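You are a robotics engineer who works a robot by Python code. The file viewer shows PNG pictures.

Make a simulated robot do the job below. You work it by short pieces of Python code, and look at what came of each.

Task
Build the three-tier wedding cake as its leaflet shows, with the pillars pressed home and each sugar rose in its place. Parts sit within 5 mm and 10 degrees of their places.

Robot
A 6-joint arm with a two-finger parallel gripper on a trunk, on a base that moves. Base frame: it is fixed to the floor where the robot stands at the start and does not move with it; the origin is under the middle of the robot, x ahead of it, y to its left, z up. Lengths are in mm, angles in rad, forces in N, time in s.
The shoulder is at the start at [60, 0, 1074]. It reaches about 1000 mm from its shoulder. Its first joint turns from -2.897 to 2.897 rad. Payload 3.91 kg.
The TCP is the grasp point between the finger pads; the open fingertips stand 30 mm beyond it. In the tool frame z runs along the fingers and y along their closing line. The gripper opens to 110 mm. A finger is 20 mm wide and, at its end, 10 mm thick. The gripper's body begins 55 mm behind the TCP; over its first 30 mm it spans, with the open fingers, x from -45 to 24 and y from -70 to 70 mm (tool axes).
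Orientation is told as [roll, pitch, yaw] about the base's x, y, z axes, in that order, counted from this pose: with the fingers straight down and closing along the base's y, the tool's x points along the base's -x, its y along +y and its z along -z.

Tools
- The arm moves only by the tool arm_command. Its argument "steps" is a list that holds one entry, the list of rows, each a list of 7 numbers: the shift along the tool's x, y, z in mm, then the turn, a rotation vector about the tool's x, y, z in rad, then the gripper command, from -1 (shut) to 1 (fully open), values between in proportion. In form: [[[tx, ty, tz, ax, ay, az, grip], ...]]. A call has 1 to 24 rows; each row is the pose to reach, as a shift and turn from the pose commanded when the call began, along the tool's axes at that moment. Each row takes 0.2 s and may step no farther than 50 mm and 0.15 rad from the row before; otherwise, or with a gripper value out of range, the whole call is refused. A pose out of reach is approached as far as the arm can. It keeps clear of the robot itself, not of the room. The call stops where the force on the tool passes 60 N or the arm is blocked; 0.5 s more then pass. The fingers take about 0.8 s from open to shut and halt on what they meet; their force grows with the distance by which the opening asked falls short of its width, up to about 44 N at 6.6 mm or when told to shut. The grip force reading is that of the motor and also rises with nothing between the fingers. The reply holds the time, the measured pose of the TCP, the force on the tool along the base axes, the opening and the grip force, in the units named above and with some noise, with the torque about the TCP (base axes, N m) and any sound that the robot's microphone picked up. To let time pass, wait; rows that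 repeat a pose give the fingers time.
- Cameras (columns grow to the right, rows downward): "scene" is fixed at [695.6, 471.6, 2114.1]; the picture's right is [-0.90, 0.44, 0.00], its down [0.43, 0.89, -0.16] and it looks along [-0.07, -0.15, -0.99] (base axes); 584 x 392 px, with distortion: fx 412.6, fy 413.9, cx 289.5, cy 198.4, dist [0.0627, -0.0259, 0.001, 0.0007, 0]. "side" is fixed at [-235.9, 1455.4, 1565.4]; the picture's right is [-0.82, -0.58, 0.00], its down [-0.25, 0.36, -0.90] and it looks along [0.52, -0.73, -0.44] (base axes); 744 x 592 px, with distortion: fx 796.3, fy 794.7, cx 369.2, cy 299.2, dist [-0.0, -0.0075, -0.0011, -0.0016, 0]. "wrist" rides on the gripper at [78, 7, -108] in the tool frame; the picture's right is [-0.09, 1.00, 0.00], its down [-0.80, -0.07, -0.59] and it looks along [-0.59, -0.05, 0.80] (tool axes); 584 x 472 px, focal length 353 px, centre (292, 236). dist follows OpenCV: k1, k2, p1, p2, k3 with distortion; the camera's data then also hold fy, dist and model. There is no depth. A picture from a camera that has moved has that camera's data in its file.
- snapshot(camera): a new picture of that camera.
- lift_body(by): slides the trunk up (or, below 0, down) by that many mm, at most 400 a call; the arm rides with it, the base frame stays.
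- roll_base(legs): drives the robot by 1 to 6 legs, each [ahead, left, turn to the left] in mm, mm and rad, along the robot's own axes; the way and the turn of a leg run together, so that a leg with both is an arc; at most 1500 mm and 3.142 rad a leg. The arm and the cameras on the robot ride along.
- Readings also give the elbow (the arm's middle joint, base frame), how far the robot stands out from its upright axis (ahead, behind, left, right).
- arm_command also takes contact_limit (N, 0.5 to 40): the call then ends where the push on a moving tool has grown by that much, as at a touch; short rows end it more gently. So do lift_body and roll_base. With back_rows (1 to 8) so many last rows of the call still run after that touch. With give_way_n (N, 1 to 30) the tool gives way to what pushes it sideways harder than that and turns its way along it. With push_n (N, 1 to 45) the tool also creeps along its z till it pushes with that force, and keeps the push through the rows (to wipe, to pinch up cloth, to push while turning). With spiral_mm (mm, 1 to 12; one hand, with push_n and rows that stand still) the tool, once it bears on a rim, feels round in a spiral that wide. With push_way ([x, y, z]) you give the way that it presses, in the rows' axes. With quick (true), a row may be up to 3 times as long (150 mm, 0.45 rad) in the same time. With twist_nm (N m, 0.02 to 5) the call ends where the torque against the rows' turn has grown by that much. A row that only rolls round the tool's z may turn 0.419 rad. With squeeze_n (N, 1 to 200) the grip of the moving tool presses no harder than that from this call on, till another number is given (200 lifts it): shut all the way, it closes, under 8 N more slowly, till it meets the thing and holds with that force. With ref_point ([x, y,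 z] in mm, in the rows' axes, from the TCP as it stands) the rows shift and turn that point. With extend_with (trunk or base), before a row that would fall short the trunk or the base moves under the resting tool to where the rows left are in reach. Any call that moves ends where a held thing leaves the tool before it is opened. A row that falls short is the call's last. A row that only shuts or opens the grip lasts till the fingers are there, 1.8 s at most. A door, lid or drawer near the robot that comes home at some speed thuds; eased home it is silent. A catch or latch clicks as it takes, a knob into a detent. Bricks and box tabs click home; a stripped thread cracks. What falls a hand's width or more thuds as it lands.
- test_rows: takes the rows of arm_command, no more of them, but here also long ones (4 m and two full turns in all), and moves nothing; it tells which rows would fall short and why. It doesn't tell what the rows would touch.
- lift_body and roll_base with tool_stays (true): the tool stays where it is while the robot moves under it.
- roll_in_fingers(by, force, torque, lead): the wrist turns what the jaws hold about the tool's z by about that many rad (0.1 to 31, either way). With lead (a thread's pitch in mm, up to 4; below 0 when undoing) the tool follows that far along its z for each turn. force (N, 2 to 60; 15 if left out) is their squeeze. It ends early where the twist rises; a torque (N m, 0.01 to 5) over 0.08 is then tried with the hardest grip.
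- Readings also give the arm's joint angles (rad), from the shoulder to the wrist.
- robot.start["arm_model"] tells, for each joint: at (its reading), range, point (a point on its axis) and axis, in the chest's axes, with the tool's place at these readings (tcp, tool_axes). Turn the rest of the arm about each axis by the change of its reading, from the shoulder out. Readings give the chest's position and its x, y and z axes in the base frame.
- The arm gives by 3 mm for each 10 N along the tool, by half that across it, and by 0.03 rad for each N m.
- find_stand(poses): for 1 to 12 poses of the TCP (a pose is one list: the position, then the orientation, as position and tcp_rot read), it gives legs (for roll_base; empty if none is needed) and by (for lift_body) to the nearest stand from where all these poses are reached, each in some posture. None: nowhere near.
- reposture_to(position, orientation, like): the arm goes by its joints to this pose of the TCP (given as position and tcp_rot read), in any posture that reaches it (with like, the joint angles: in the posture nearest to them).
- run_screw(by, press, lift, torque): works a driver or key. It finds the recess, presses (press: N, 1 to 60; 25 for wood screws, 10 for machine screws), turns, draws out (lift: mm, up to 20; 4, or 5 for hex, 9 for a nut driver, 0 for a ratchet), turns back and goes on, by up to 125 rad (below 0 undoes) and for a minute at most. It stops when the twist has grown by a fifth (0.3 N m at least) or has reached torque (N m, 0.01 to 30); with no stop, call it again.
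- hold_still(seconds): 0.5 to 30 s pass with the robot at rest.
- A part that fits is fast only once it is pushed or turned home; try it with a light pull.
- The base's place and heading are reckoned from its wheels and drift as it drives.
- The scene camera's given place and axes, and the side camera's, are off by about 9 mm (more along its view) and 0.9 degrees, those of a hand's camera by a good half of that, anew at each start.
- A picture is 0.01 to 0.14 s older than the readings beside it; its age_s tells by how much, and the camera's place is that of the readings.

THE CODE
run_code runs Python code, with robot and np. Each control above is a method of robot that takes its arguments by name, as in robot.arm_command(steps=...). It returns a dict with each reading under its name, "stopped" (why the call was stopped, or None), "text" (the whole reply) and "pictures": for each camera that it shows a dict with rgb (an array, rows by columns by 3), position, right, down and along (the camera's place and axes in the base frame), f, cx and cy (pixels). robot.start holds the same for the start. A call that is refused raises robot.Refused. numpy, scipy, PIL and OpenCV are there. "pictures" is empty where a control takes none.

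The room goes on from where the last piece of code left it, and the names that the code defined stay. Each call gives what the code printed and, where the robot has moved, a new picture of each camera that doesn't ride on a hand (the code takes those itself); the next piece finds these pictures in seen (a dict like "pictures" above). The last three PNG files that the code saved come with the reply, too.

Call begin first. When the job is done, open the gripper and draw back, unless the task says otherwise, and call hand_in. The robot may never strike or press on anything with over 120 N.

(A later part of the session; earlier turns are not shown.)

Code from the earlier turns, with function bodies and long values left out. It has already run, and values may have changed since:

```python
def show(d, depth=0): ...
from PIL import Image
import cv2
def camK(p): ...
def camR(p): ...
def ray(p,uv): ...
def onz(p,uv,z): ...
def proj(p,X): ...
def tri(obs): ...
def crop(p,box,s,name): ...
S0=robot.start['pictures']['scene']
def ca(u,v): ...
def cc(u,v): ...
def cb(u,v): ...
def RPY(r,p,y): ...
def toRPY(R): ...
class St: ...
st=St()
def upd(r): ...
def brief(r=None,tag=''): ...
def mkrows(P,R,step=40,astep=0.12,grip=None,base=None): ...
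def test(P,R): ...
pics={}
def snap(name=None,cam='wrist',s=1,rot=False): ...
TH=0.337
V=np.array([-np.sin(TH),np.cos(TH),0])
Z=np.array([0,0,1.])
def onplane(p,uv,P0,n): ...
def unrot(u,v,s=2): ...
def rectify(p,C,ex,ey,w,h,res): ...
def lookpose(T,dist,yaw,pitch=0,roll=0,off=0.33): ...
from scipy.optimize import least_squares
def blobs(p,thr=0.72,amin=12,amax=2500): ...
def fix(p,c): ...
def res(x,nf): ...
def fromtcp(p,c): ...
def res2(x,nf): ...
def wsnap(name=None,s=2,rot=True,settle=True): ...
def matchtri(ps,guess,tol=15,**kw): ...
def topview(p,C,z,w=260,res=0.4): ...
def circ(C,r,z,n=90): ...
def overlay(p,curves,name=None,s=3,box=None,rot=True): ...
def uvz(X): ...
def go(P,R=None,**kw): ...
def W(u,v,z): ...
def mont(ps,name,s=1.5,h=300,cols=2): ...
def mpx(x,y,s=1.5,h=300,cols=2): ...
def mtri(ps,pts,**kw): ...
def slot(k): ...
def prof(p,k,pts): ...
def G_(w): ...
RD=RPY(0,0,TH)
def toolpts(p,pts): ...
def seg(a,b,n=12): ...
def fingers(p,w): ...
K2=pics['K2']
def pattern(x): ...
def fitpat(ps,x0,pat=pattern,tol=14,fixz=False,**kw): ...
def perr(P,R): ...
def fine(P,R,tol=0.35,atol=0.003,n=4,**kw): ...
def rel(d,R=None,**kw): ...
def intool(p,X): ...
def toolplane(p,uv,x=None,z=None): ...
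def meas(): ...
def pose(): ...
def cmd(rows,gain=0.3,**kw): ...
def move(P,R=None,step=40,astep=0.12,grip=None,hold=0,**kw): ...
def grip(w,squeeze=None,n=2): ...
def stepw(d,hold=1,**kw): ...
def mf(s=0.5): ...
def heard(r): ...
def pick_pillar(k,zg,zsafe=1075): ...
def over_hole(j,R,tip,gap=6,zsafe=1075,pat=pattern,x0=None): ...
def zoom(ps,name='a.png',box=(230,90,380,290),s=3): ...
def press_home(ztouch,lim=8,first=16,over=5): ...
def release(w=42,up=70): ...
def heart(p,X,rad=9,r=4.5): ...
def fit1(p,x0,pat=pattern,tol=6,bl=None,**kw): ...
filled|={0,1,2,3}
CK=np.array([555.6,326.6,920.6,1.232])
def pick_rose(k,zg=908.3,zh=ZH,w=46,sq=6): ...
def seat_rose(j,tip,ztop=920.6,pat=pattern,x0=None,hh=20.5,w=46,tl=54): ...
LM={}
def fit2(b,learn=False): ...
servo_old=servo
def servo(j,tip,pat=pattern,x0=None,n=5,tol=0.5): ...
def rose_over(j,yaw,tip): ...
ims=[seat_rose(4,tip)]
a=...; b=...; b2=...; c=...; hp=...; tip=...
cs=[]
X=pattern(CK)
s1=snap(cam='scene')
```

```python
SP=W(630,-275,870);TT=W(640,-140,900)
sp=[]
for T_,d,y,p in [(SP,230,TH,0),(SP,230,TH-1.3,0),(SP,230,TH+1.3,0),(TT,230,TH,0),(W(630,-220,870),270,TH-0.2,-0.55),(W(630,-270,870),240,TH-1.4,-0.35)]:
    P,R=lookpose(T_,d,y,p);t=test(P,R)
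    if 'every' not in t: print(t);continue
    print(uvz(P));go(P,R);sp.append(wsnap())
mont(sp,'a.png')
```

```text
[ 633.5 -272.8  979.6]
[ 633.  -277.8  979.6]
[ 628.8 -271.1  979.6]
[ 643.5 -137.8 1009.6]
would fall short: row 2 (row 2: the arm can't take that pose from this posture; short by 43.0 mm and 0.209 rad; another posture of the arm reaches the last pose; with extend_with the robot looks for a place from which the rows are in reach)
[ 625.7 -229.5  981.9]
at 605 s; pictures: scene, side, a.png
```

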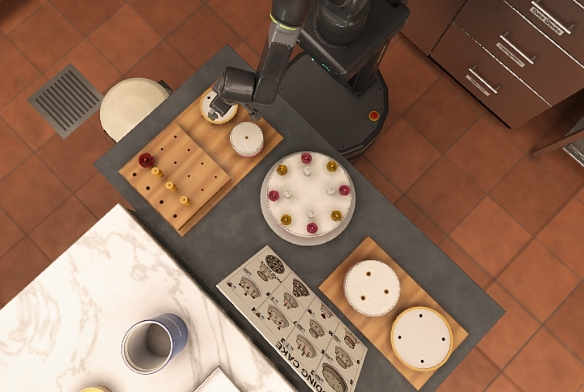

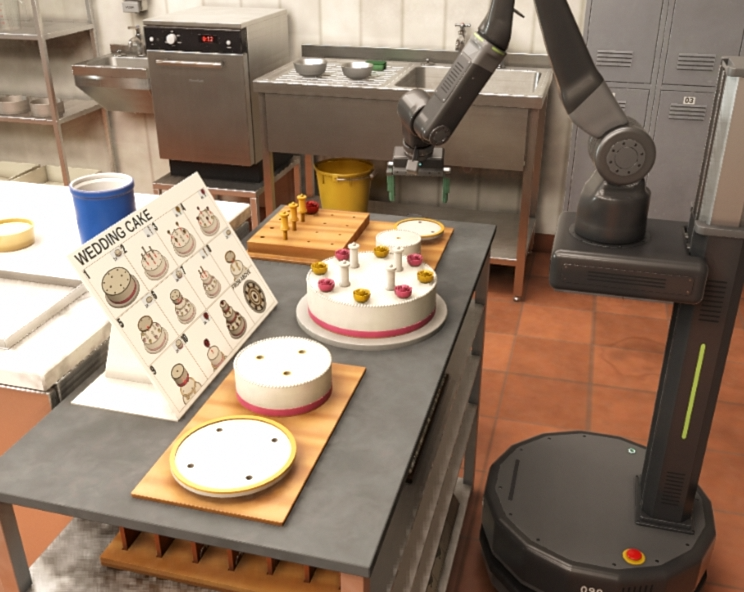

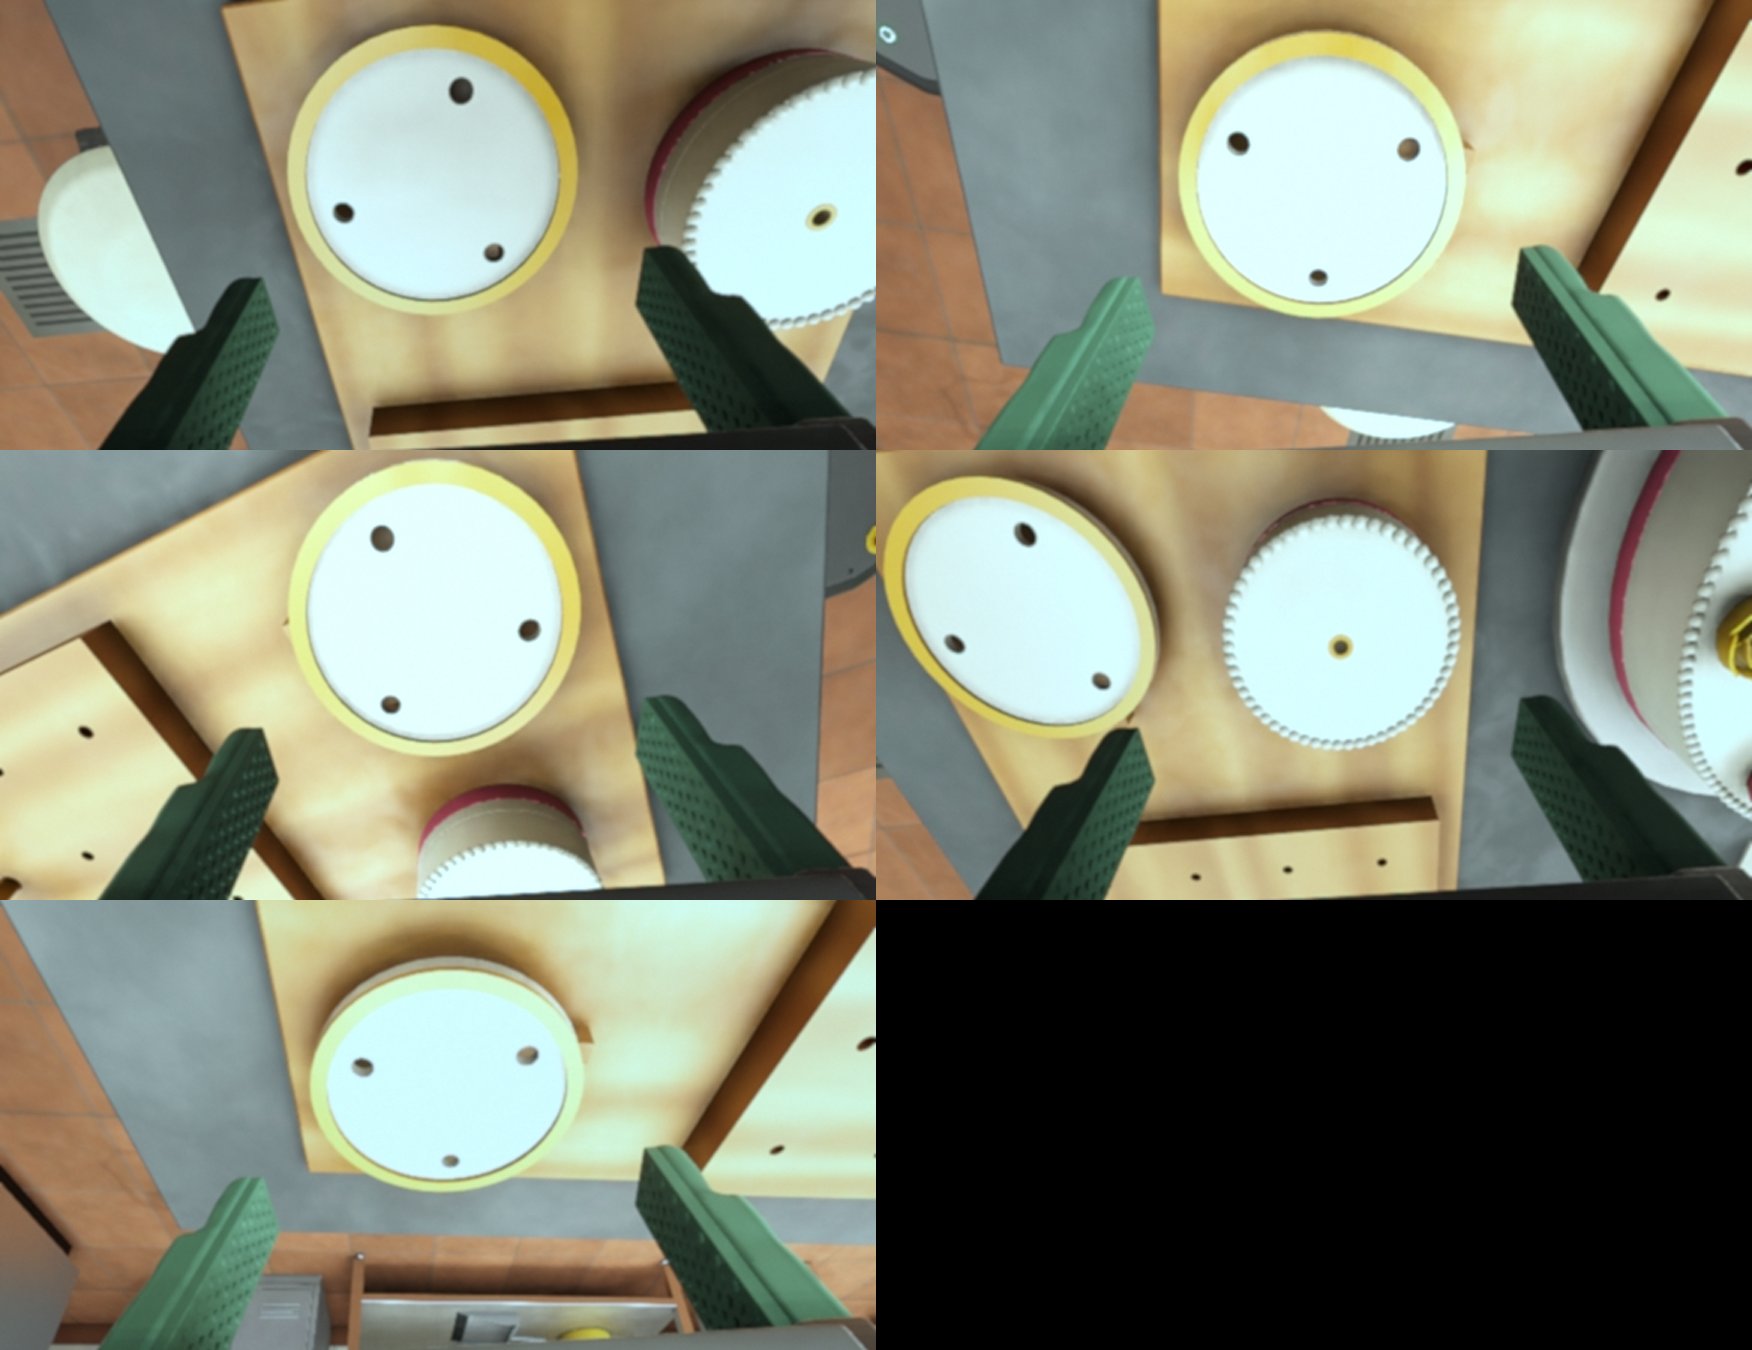

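```python
def pat3(x): return np.array([[x[0]+40*np.cos(a),x[1]+40*np.sin(a),x[2]] for a in x[3]+np.radians([0,120,240])])
H3=[mtri(sp,q) for q in ([(461,90),(1238,143),(529,630),(1025,534),(362,1067)],[(344,212),(1318,277),(382,538),(955,644),(450,1160)],[(493,252),(1408,149),(390,705),(1101,681),(527,1055)])]
for X,e in H3: print(uvz(X),e)
c=np.mean([h[0] for h in H3],0);a0=np.arctan2(*(H3[0][0]-c)[[1,0]]);print(uvz(c),np.degrees(a0),[np.linalg.norm(h[0]-c).round(1) for h in H3])
SPX=np.r_[c,a0]
fs=[]
for p in sp:
    x,n,e=fitpat([p],SPX,pat=pat3);fs.append(x);print(uvz(x[:3]),np.degrees(x[3]).round(1),n,e)
ims=[overlay(p,[circ(x,58,x[2]+3),circ(x,50,x[2]),circ(x,58,x[2]-7)],s=4,box=b) for p,x,b in ((sp[0],fs[0],(180,0,400,230)),(sp[4],fs[4],(190,0,410,230)))]
Image.fromarray(np.hstack(ims)).save('a.png')
X,e=mtri(sp,[(820,217),(1340,647)]);print('top tier',uvz(X),e);TTX=X
overlay(sp[3],[circ(X,48,X[2]),circ(X,47,851)],'b.png',s=4,box=(210,20,410,220));
```

```text
[ 594.9 -264.5  867.7] 3.0
[ 639.6 -318.3  867.8] 2.7
[ 663.9 -252.8  868. ] 2.1
[ 632.8 -278.5  867.8] 178.99170962394314 [np.float64(40.4), np.float64(40.3), np.float64(40.4)]
[ 631.3 -279.2  870.5] 179.1 3 0.02228435293247263
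[ 631.9 -277.5  869.4] 178.7 3 0.05731743561079351
[ 632.5 -279.1  870.3] 179.2 3 0.05443142520409665
[ 634.  -277.8  869.9] 178.9 3 0.042061621531779156
[ 632.5 -276.3  870.4] 178.7 3 0.09915122970718356
top tier [ 644.1 -131.1  898.2] 2.3
at 605 s; pictures: a.png, b.png
```

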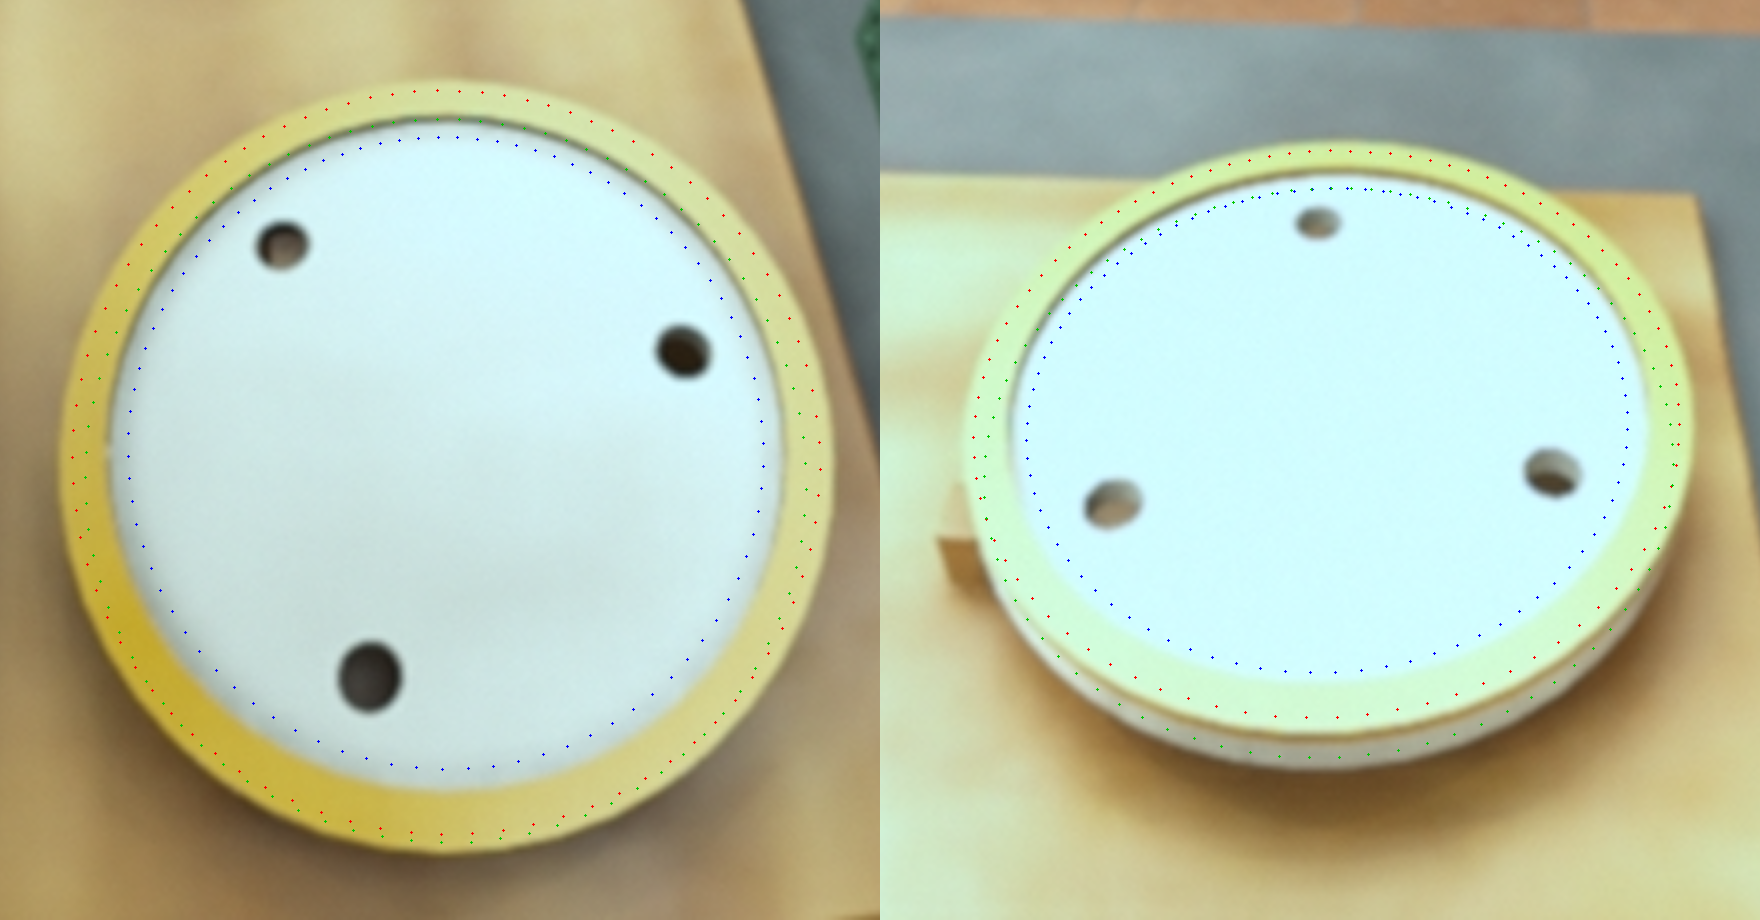

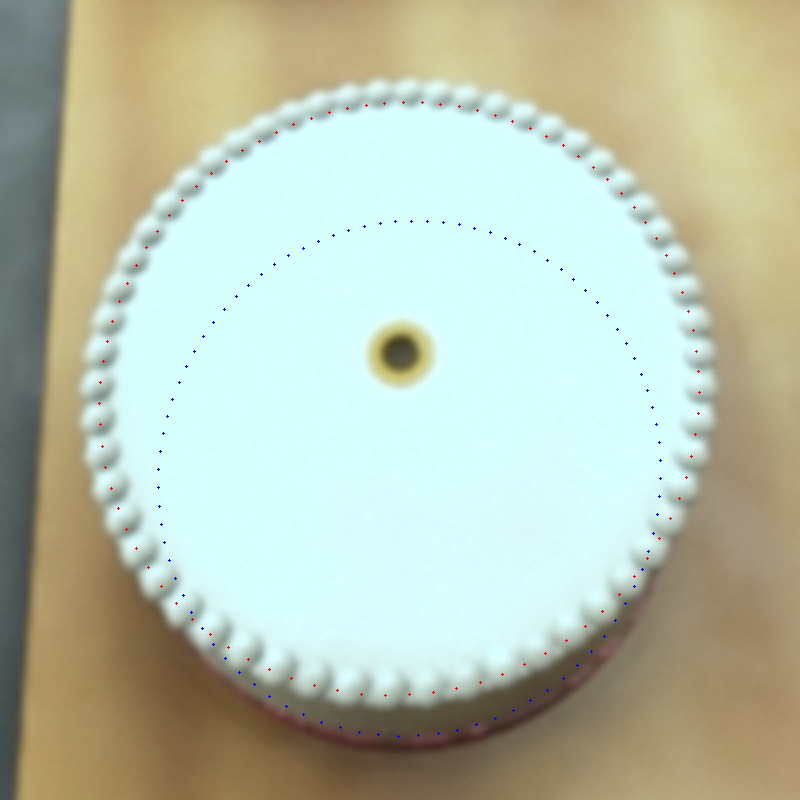

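```python
def base(): 
    x,y,h=st.r['robot x, y, heading'];return np.array([x,y,0.]),h
def drive(u,v,h=None,**kw):
    B,h0=base();h=h0 if h is None else h;legs=[]
    d=W(u,v,0)-B
    legs=[[float(d@[np.cos(h0),np.sin(h0),0]),float(d@[-np.sin(h0),np.cos(h0),0]),0.]]
    if abs(h-h0)>0.01: legs.append([0,0,float(h-h0)])
    r=upd(robot.roll_base(legs=legs,**kw));st.est=meas();print('base',uvz(base()[0]),base()[1],r['stopped'],heard(r));return r
def lift(by,**kw):
    r=upd(robot.lift_body(by=by,**kw));st.est=meas();print('chest',r['chest position'],r['stopped']);return r
print('table corner',uvz(onz(sp[1],mpx(1000,362)[1],845)),'board corner',uvz(onz(sp[1],mpx(1162,293)[1],850)))
print('cabinet',[uvz(onz(S0,q,0)) for q in [(455,76),(512,128),(532,154)]])
go(W(600,-190,1120),RD)
drive(110,500)
R=RPY(0,-0.55,TH+1.45);P=W(380,900,1150);print(test(P,R));go(P,R);a=wsnap('F1',s=1.6)
```

```text
table corner [ 468.8 -421.9  845. ] board corner [ 562.2 -352.6  850. ]
cabinet [array([-540. ,  130.1,    0. ]), array([-527.1,  532.9,    0. ]), array([-489.9,  695.6,    0. ])]
base [106.6 485.5   0. ] 0.352 None []
every row is in reach
at 615 s; pictures: scene, side, F1.png
```

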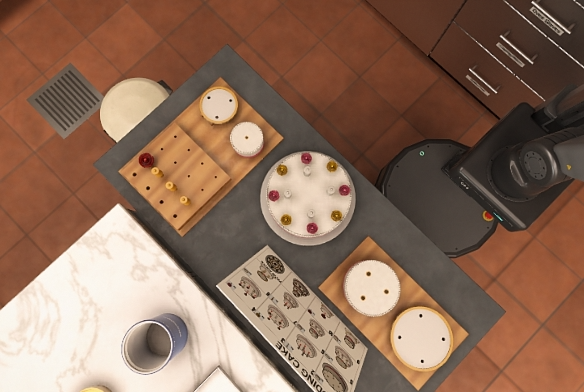

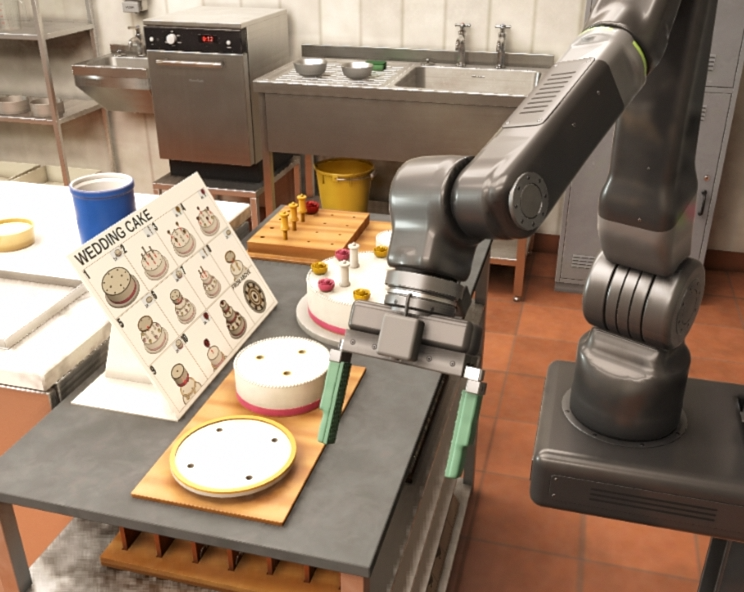

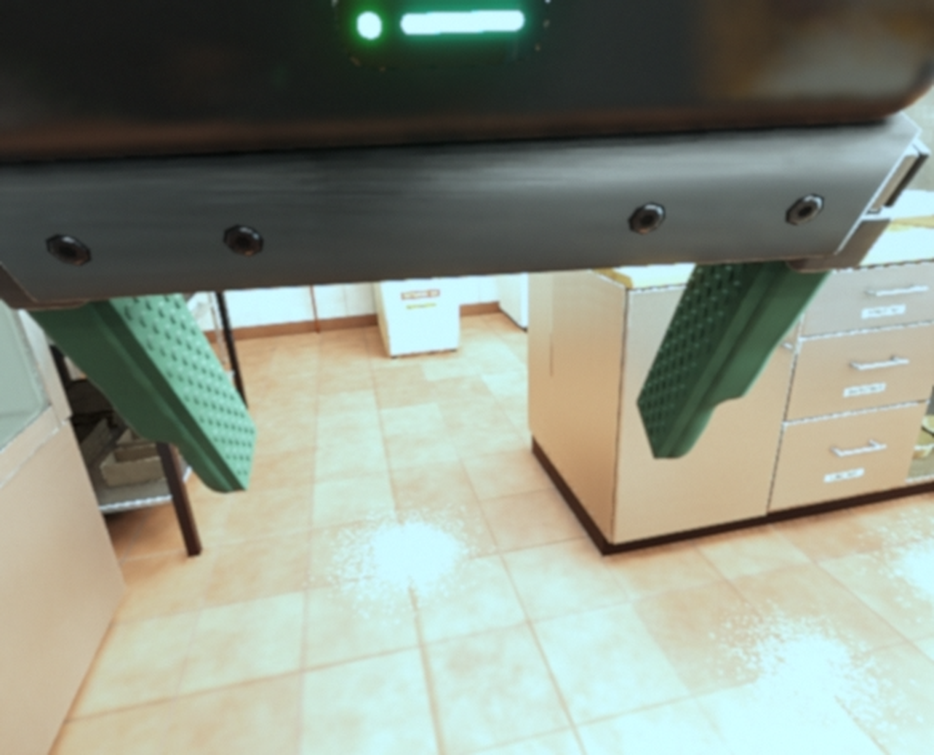

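```python
print([uvz(onz(a,unrot(*q,s=1.6),0)) for q in [(607,555),(125,590),(50,750),(930,490)]])
go(W(600,600,1120),RD)
drive(110,1000)
BP=W(700,645,870);bp=[]
for T_,d,y,p in [(BP,290,TH-0.6,0.1),(BP,260,TH-1.57,0.1),(BP,280,TH+0.6,0.1),(BP,250,TH-1.57,-0.6)]:
    P,R=lookpose(T_,d,y,p);t=test(P,R)
    if 'every' not in t: print(t);continue
    print(uvz(P));go(P,R);move(P,R,hold=1);bp.append(wsnap())
mont(bp,'a.png')
```

```text
[array([1025.1, 2123.7,    0. ]), array([-454.5, 2307.3,    0. ]), array([-434.6, 1796.5,    0. ]), array([2295.3, 2188.5,    0. ])]
base [106.4 993.8   0. ] 0.355 None []
[ 703.2  648.4 1037.1]
[ 703.4  637.4 1007.9]
[ 700.1  650.2 1027.4]
[702.9 720.  974.4]
at 641 s; pictures: scene, side, a.png
```

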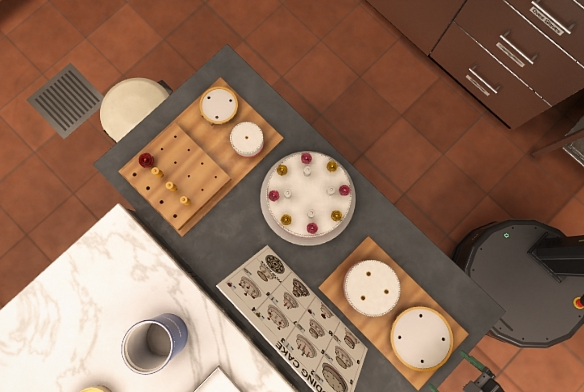

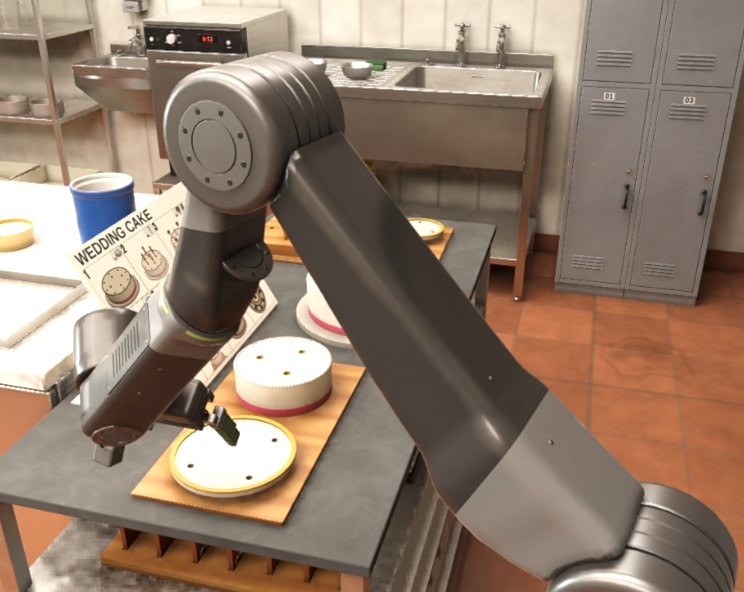

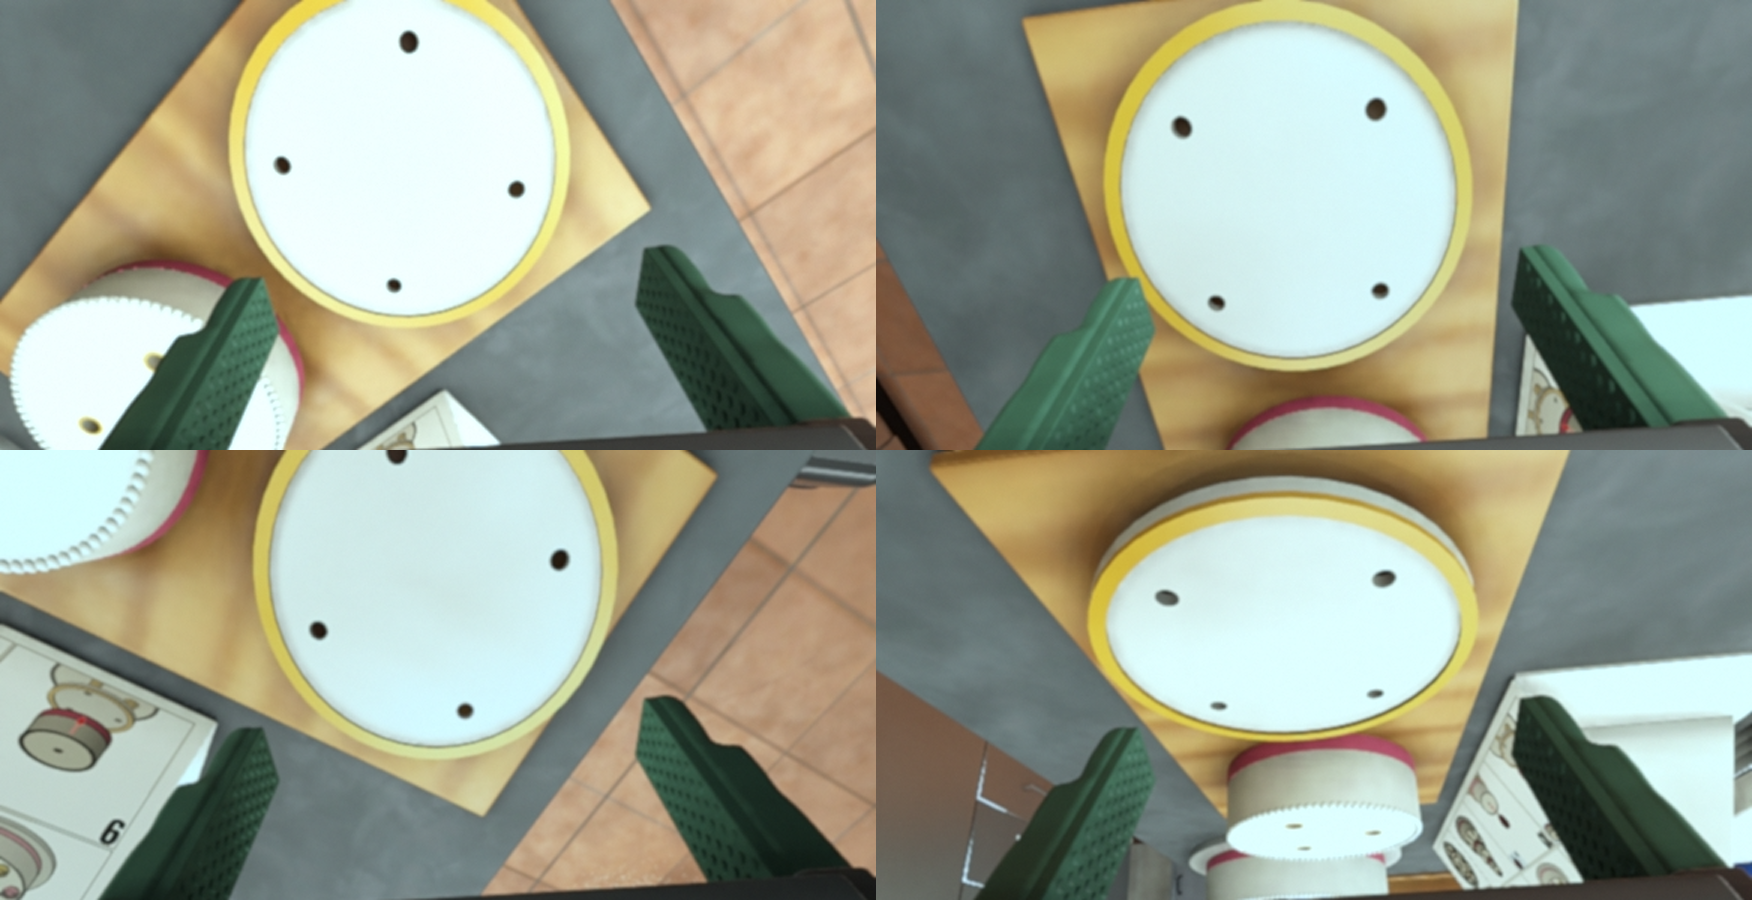

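```python
def pat4(x): return np.array([[x[0]+62*np.cos(a),x[1]+62*np.sin(a),x[2]] for a in x[3]+np.radians([0,90,180,270])])
g=np.array([onz(bp[1],q[:2],870) for q in blobs(bp[1])]);c=g.mean(0);print(len(g),uvz(c),np.linalg.norm(g-c,axis=1))
BX=np.r_[c,np.arctan2(*(g[0]-c)[[1,0]])%(np.pi/2)]
fs=[]
for p in bp:
    x,n,e=fitpat([p],BX,pat=pat4);fs.append(x);print(uvz(x[:3]),np.degrees(x[3]).round(2),n,round(e,2))
BX=np.mean(fs,0)
print('board corners',mtri(bp,[(651,209),(485,815)]),mtri(bp,[(1023,18),(717,475),(930,466)]))
for z in(850,):print([uvz(onz(bp[mpx(*q)[0]],mpx(*q)[1],z)) for q in [(651,209),(485,815),(1023,18),(717,475),(930,466)]])
print('table end',[uvz(onz(bp[mpx(*q)[0]],mpx(*q)[1],845)) for q in [(612,3),(845,410),(810,458),(485,892)]])
ims=[overlay(p,[circ(x,90,x[2]+3),circ(x,82,x[2]+3),circ(x,90,x[2]-8)],s=3,box=b) for p,x,b in ((bp[1],fs[1],(130,0,420,260)),(bp[3],fs[3],(130,0,420,260)))]
Image.fromarray(np.hstack(ims)).save('a.png')
```

```text
5 [688.3 616.8 870. ] [72.38721413 76.41902014 49.06555946 54.9601286  65.99933433]
[683.4 631.7 870. ] 65.08 4 0.07
[684.6 633.  870.3] 65.05 4 0.07
[684.7 632.4 869.5] 65.01 3 0.02
[718.1 670.1 809.4] -412.37 1 0.0
board corners (array([502.21867228, 948.99712937, 854.45294495]), np.float64(0.4)) (array([300.67257759, 872.12446141, 846.74842998]), np.float64(1.1))
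[array([790.2, 730.1, 850. ]), array([789.6, 731.3, 850. ]), array([574. , 723.3, 850. ]), array([573.1, 722.4, 850. ]), array([574.1, 726.1, 850. ])]
table end [array([688.2, 762.6, 845. ]), array([1014.9,  773.7,  845. ]), array([544.8, 757.2, 845. ]), array([848.8, 770. , 845. ])]
at 641 s; pictures: a.png
```

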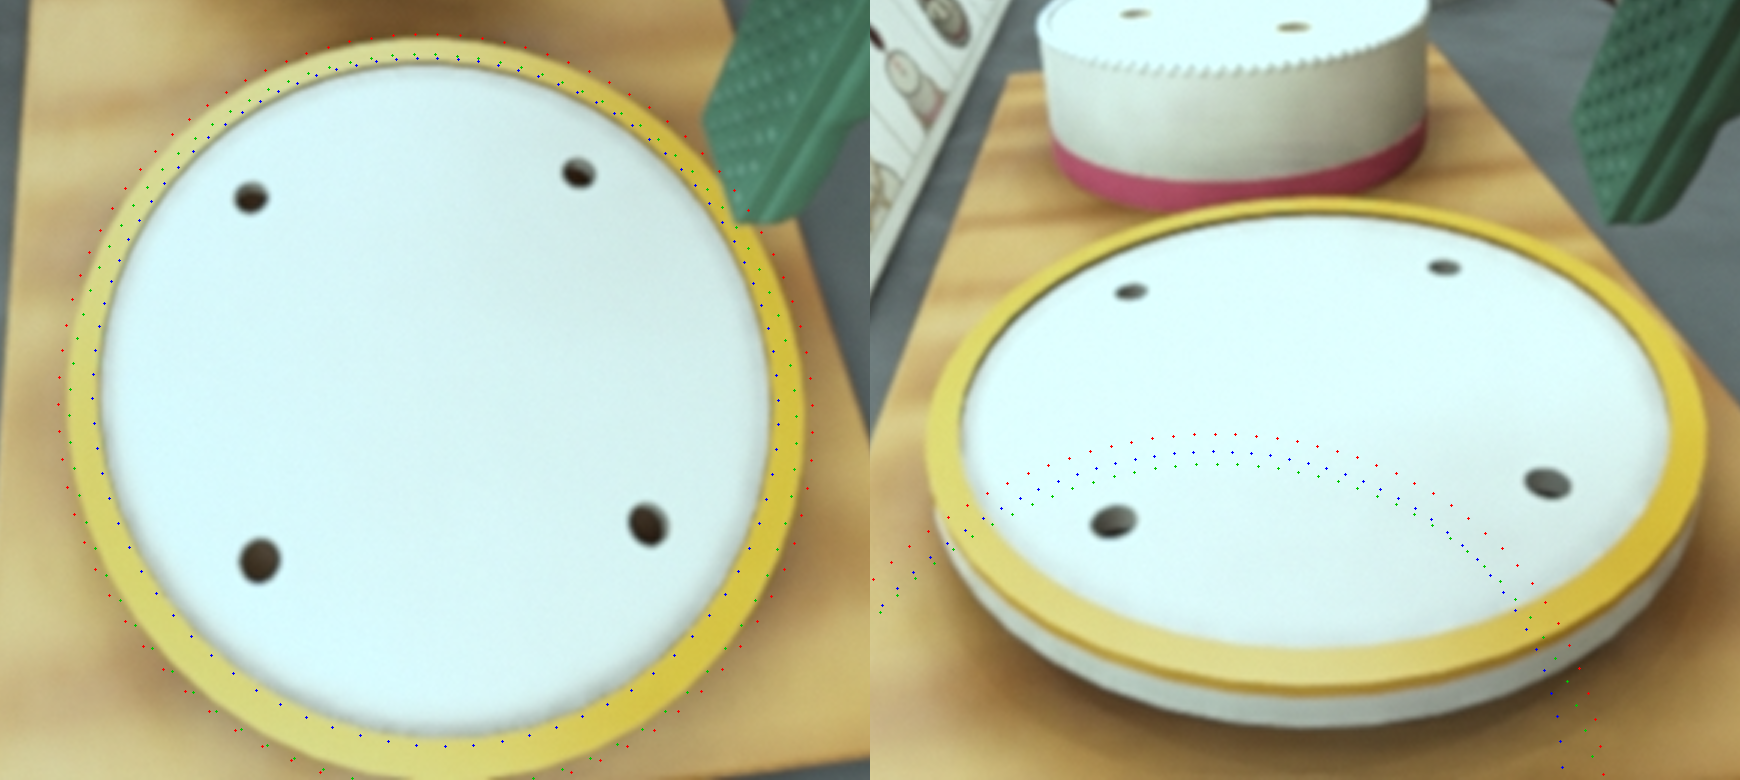

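```python
BX=np.mean(fs[:3],0);print(uvz(BX[:3]),np.degrees(BX[3]))
print([toolplane(K2,unrot(*q),x=10).round(1) for q in [(688,582),(722,580),(738,560),(746,515),(780,507),(835,352),(447,601),(410,604),(392,585),(378,541),(348,536),(268,375)]])
def level(psi,sgn,down=0.):
    z=np.array([np.cos(psi)*np.cos(down),np.sin(psi)*np.cos(down),-np.sin(down)])
    y=Z-(Z@z)*z;y*=sgn/np.linalg.norm(y);return np.c_[np.cross(y,z),y,z]
PSI=BX[3]-np.radians(135);DIR=np.array([np.cos(PSI),np.sin(PSI),0])
edge=BX[:3]-DIR*88
for sg in(1,-1):
    R=level(PSI,sg);print(sg,test(edge-DIR*110+Z*130,R),'|',test(edge-DIR*20,R))
print(st.r['joint angles'])
```

```text
[684.2 632.4 869.9] 65.04702822149864
[array([ 10. , -26.9,  26.6]), array([ 10. , -34.5,  26.7]), array([ 10. , -36.5,  18.1]), array([ 10. , -34.9,   0.7]), array([ 10. , -41. ,  -1.4]), array([ 10. , -40. , -41.3]), array([10. , 26. , 28.1]), array([10. , 34. , 28.3]), array([10. , 36. , 19.3]), array([10. , 34.8,  1.8]), array([10. , 39.8, -0.5]), array([ 10. ,  39.6, -42.5])]
1 would fall short: row 2, 3, 4 (row 2: joint 6 at its end (1 is at the shoulder); short by 25.0 mm and 0.384 rad; another posture of the arm reaches the last pose; with extend_with the robot looks for a place from which the rows are in reach) | would fall short: row 2, 3, 4 (row 2: joint 6 at its end (1 is at the shoulder); short by 26.0 mm and 0.419 rad; another posture of the arm reaches the last pose; with extend_with the robot looks for a place from which the rows are in reach)
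-1 every row is in reach | every row is in reach
[0.229, 0.934, 0.0, 1.491, -0.885, 0.796, 2.023]
at 641 s; pictures: scene, side
```

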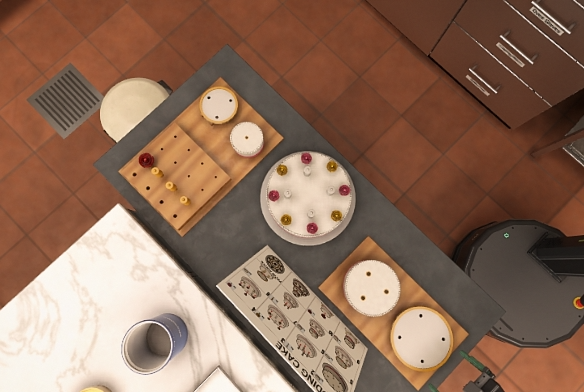

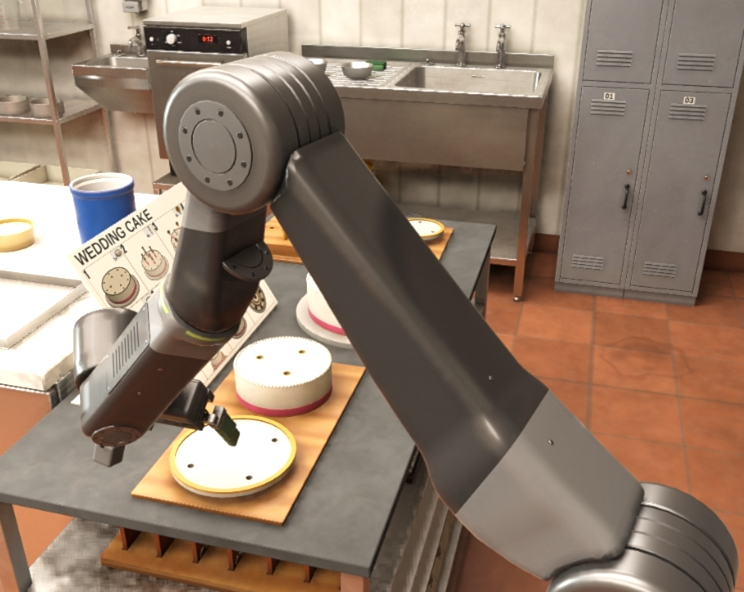

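```python
RL=level(PSI,-1)
go(edge-DIR*90+Z*150,pose()[1])
brief(go(edge-DIR*120+Z*130,RL,grip=G_(22)));print(st.r['joint angles'])
brief(go(edge-DIR*90+Z*30,RL))
P=edge-DIR*55;P[2]=873
brief(go(P,RL,step=15,contact_limit=5));move(P,RL,hold=2);a=wsnap();pics['P1']=a
def upright(p,name,s=2.5,box=(150,0,450,330)):
    im=cv2.resize(p['rgb'][box[1]:box[3],box[0]:box[2]],None,fx=s,fy=s,interpolation=cv2.INTER_CUBIC)
    Image.fromarray(im).save(name)
overlay(a,[circ(BX,88,873,180),circ(BX,88,862,180),fingers(a,22)],'a.png',s=3,box=(100,0,500,330),rot=False);
```

```text
t 645.8 pos [366.7, 1017.4, 999.4] rot [-1.574, -0.002, 0.347] F [0.2, 0.3, -0.4] T [0.0, 0.02, 0.0] w 72.7 gf 0.1 stop None
     ["joints allow a turn about the tool's z of: [1.745, -4.189]"]
[-0.096, 1.168, 0.0, 1.627, -1.473, 1.609, 1.229]
 t 647.5 pos [373.8, 989.5, 899.0] rot [-1.567, 0.0, 0.352] F [-0.6, 0.2, 0.5] T [0.01, 0.01, 0.01] w 45.4 gf 0.0 stop None
     ["joints allow a turn about the tool's z of: [1.571, -4.363]"]
 t 649.7 pos [385.3, 955.6, 874.7] rot [-1.572, 0.004, 0.349] F [0.5, -0.1, -0.8] T [-0.02, 0.02, 0.02] w 21.6 gf 0.2 stop None
     ["joints allow a turn about the tool's z of: [1.571, -4.363]"]
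at 651 s; pictures: scene, side, a.png
```

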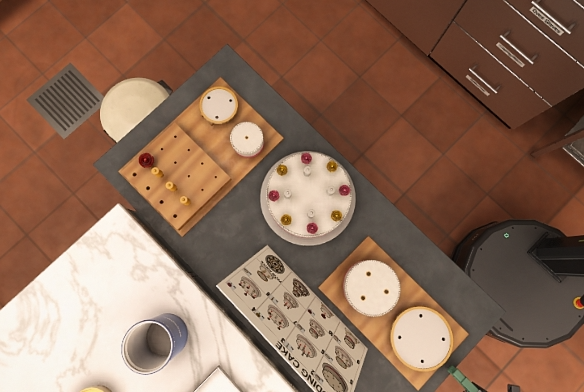

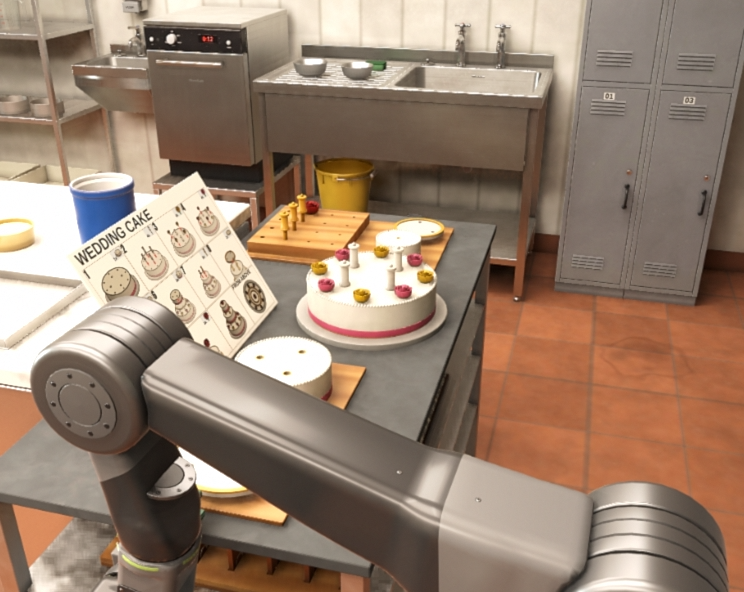

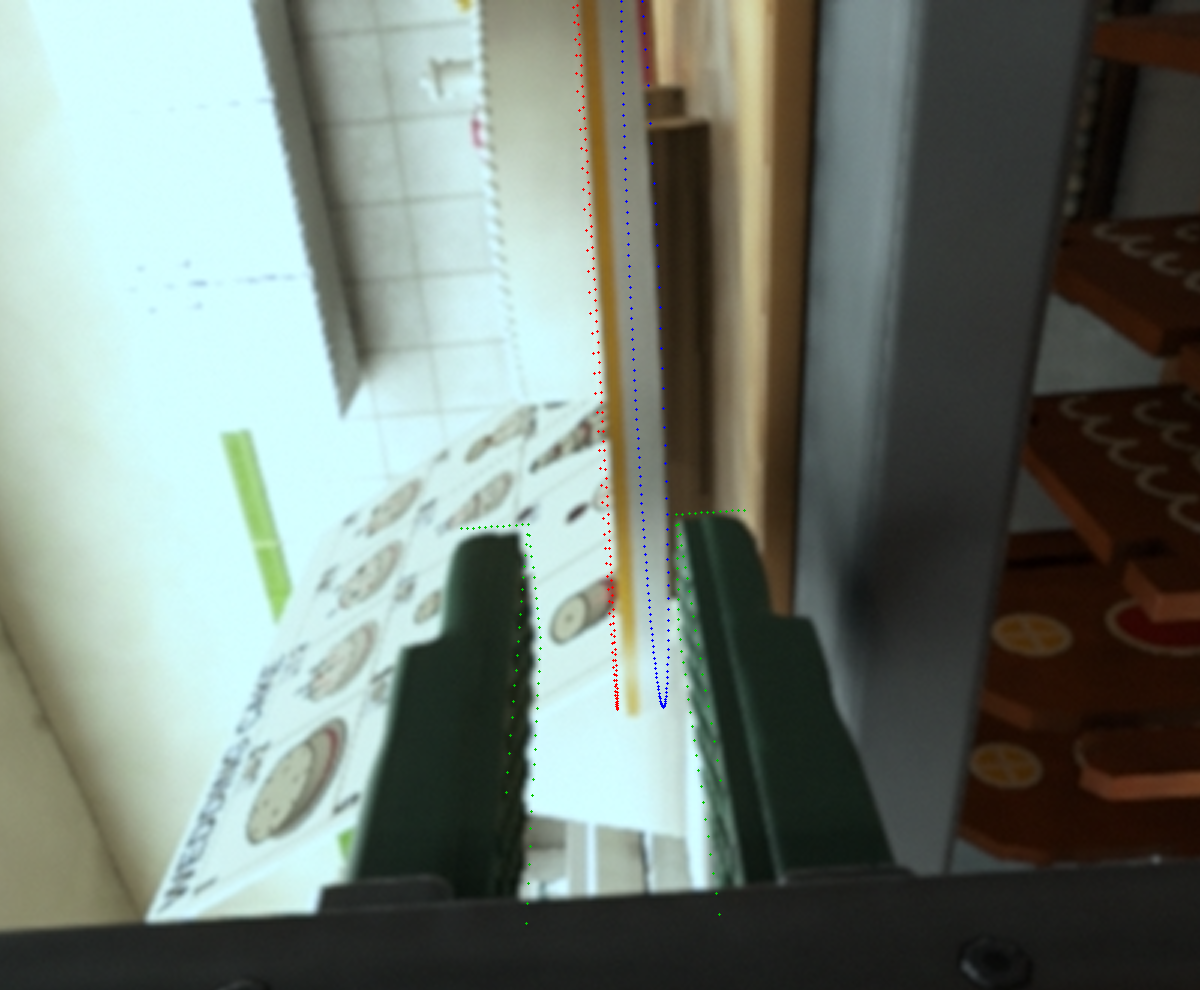

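```python
a=pics['P1']
def cylhit(p,uv,C,r):
    o,v=ray(p,uv);d=(o-C)[:2];A_=v[:2]@v[:2];B_=2*d@v[:2];C_=d@d-r*r
    return o+v*(-B_-np.sqrt(B_*B_-4*A_*C_))/(2*A_)
for row in (60,100,140):
    pr=a['rgb'][row-3:row+4,285:380].astype(float).mean(0)
    print(row);print(' '.join(f"{285+i}:{int(q[0])},{int(q[2])}" for i,q in enumerate(pr)))
    print([ (u,cylhit(a,(u,row),BX[:3],88)[2].round(1)) for u in range(295,330,5)],[ (u,onplane(a,(u,row),W(684,727,0),V)[2].round(1)) for u in range(345,375,5)])
print(a['tcp'][0],toRPY(a['tcp'][1]))
```

```text
60
285:190,190 286:189,189 287:190,190 288:189,189 289:187,187 290:185,185 291:184,183 292:184,183 293:184,183 294:184,180 295:182,171 296:170,142 297:146,92 298:132,50 299:133,32 300:134,31 301:132,43 302:135,71 303:140,101 304:140,118 305:138,123 306:136,123 307:135,122 308:134,121 309:134,121 310:133,121 311:133,121 312:133,121 313:134,122 314:135,123 315:125,112 316:94,79 317:60,41 318:50,26 319:54,27 320:54,27 321:51,25 322:44,21 323:39,17 324:38,16 325:38,16 326:41,18 327:43,19 328:42,19 329:39,17 330:38,16 331:36,16 332:33,14 333:35,15 334:40,18 335:45,21 336:57,30 337:77,48 338:93,62 339:100,69 340:106,74 341:110,79 342:115,83 343:120,87 344:127,91 345:139,100 346:156,113 347:173,126 348:187,137 349:196,143 350:198,144 351:197,142 352:195,140 353:188,134 354:176,122 355:169,116 356:152,98 357:123,67 358:101,45 359:94,38 360:91,37 361:89,37 362:85,35 363:83,35 364:80,34 365:78,34 366:75,33 367:67,30 368:52,23 369:34,15 370:32,25 371:50,53 372:70,79 373:81,92 374:87,100 375:92,106 376:96,111 377:100,116 378:104,120 379:106,123
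[(295, np.float64(872.5)), (300, np.float64(870.1)), (305, np.float64(867.8)), (310, np.float64(865.5)), (315, np.float64(863.1)), (320, np.float64(860.8)), (325, np.float64(858.5))] [(345, np.float64(851.8)), (350, np.float64(849.7)), (355, np.float64(847.7)), (360, np.float64(845.6)), (365, np.float64(843.6)), (370, np.float64(841.5))]
100
285:211,236 286:211,235 287:211,235 288:211,235 289:211,235 290:211,235 291:210,233 292:209,231 293:208,230 294:208,228 295:207,227 296:207,225 297:209,223 298:203,203 299:176,152 300:146,89 301:136,49 302:138,37 303:138,40 304:139,59 305:142,90 306:145,117 307:143,130 308:140,132 309:138,132 310:137,130 311:136,129 312:136,129 313:135,127 314:133,126 315:132,124 316:132,125 317:128,118 318:107,94 319:76,59 320:57,34 321:55,29 322:50,24 323:45,21 324:43,20 325:44,20 326:46,21 327:48,22 328:51,24 329:50,24 330:46,22 331:41,19 332:35,14 333:31,11 334:33,12 335:39,16 336:45,20 337:59,32 338:76,48 339:89,60 340:101,70 341:109,79 342:117,87 343:125,94 344:134,102 345:141,107 346:149,112 347:162,121 348:176,129 349:184,133 350:187,134 351:187,133 352:182,128 353:168,113 354:151,97 355:138,84 356:118,64 357:98,44 358:90,37 359:87,36 360:85,35 361:82,34 362:80,33 363:77,32 364:73,31 365:69,30 366:58,25 367:40,18 368:31,21 369:50,51 370:72,79 371:82,92 372:84,94 373:85,96 374:89,100 375:94,106 376:97,110 377:100,114 378:102,117 379:104,120
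[(295, np.float64(873.6)), (300, np.float64(871.2)), (305, np.float64(868.8)), (310, np.float64(866.5)), (315, np.float64(864.1)), (320, np.float64(861.7)), (325, np.float64(859.4))] [(345, np.float64(851.5)), (350, np.float64(849.3)), (355, np.float64(847.1)), (360, np.float64(844.9)), (365, np.float64(842.7)), (370, np.float64(840.5))]
140
285:207,232 286:207,232 287:207,232 288:206,231 289:205,229 290:201,223 291:192,213 292:180,195 293:163,172 294:147,147 295:137,131 296:139,131 297:149,142 298:154,148 299:155,148 300:155,141 301:150,121 302:136,83 303:128,51 304:129,37 305:129,36 306:126,46 307:126,72 308:129,100 309:129,116 310:126,120 311:124,120 312:124,120 313:123,119 314:122,118 315:121,116 316:120,115 317:119,114 318:117,112 319:111,103 320:94,81 321:71,53 322:57,34 323:52,26 324:51,25 325:52,25 326:54,25 327:57,27 328:59,29 329:58,28 330:55,25 331:54,25 332:50,24 333:43,19 334:39,16 335:41,18 336:47,23 337:60,34 338:80,51 339:94,64 340:105,73 341:112,78 342:117,84 343:124,91 344:133,100 345:141,107 346:146,111 347:151,114 348:161,121 349:172,127 350:174,124 351:168,113 352:156,99 353:139,83 354:124,71 355:103,53 356:81,35 357:72,29 358:68,28 359:65,27 360:62,25 361:59,24 362:56,23 363:53,22 364:47,21 365:35,16 366:27,17 367:41,40 368:59,65 369:68,77 370:70,80 371:72,82 372:75,84 373:78,88 374:82,92 375:84,95 376:86,97 377:88,99 378:89,100 379:89,100
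[(295, np.float64(874.8)), (300, np.float64(872.4)), (305, np.float64(869.9)), (310, np.float64(867.4)), (315, np.float64(864.9)), (320, np.float64(862.5)), (325, np.float64(860.0))] [(345, np.float64(851.1)), (350, np.float64(848.8)), (355, np.float64(846.4)), (360, np.float64(844.1)), (365, np.float64(841.7)), (370, np.float64(839.4))]
[387.37515777 957.37884367 872.94      ] [-1.57145745e+00  5.99973704e-04  3.49921116e-01]
at 651 s; pictures: none, as the robot has not moved
```

```python
print('batten',[uvz(onz(a,q,847)) for q in [(335.8,60),(336,100),(336.3,140)]])
P=edge-DIR*55;P[2]=870.5
move(P,RL,hold=1)
P=edge-DIR*8;P[2]=870.5
r=move(P,RL,step=4,contact_limit=3);brief(r)
b=wsnap();pics['P2']=b
print([ (u,cylhit(b,(u,100),BX[:3],88)[2].round(1)) for u in range(290,330,5)])
overlay(b,[circ(BX,88,871.6,180),circ(BX,88,862.4,180),fingers(b,22)],'a.png',s=3,box=(100,0,500,330),rot=False);
```

```text
batten [array([649.4, 640. , 847. ]), array([673.6, 642.1, 847. ]), array([700.6, 645.2, 847. ])]
 t 654.8 pos [403.9, 913.8, 869.8] rot [-1.571, 0.002, 0.35] F [0.7, 0.6, 0.1] T [0.01, 0.0, -0.01] w 21.6 gf 0.0 stop stopped in row 12: the force on the tool changed by as much as was asked; the commanded pose now lies on the row's line, as far along as the tool got
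     ["joints allow a turn about the tool's z of: [1.571, -4.363]", "stopped in row 12: the force on the tool changed by as much as was asked; the commanded pose now lies on the row's line, as far along as the tool got"]
[(290, np.float64(871.8)), (295, np.float64(870.0)), (300, np.float64(868.1)), (305, np.float64(866.3)), (310, np.float64(864.5)), (315, np.float64(862.7)), (320, np.float64(860.9)), (325, np.float64(859.1))]
at 655 s; pictures: scene, side, a.png
```

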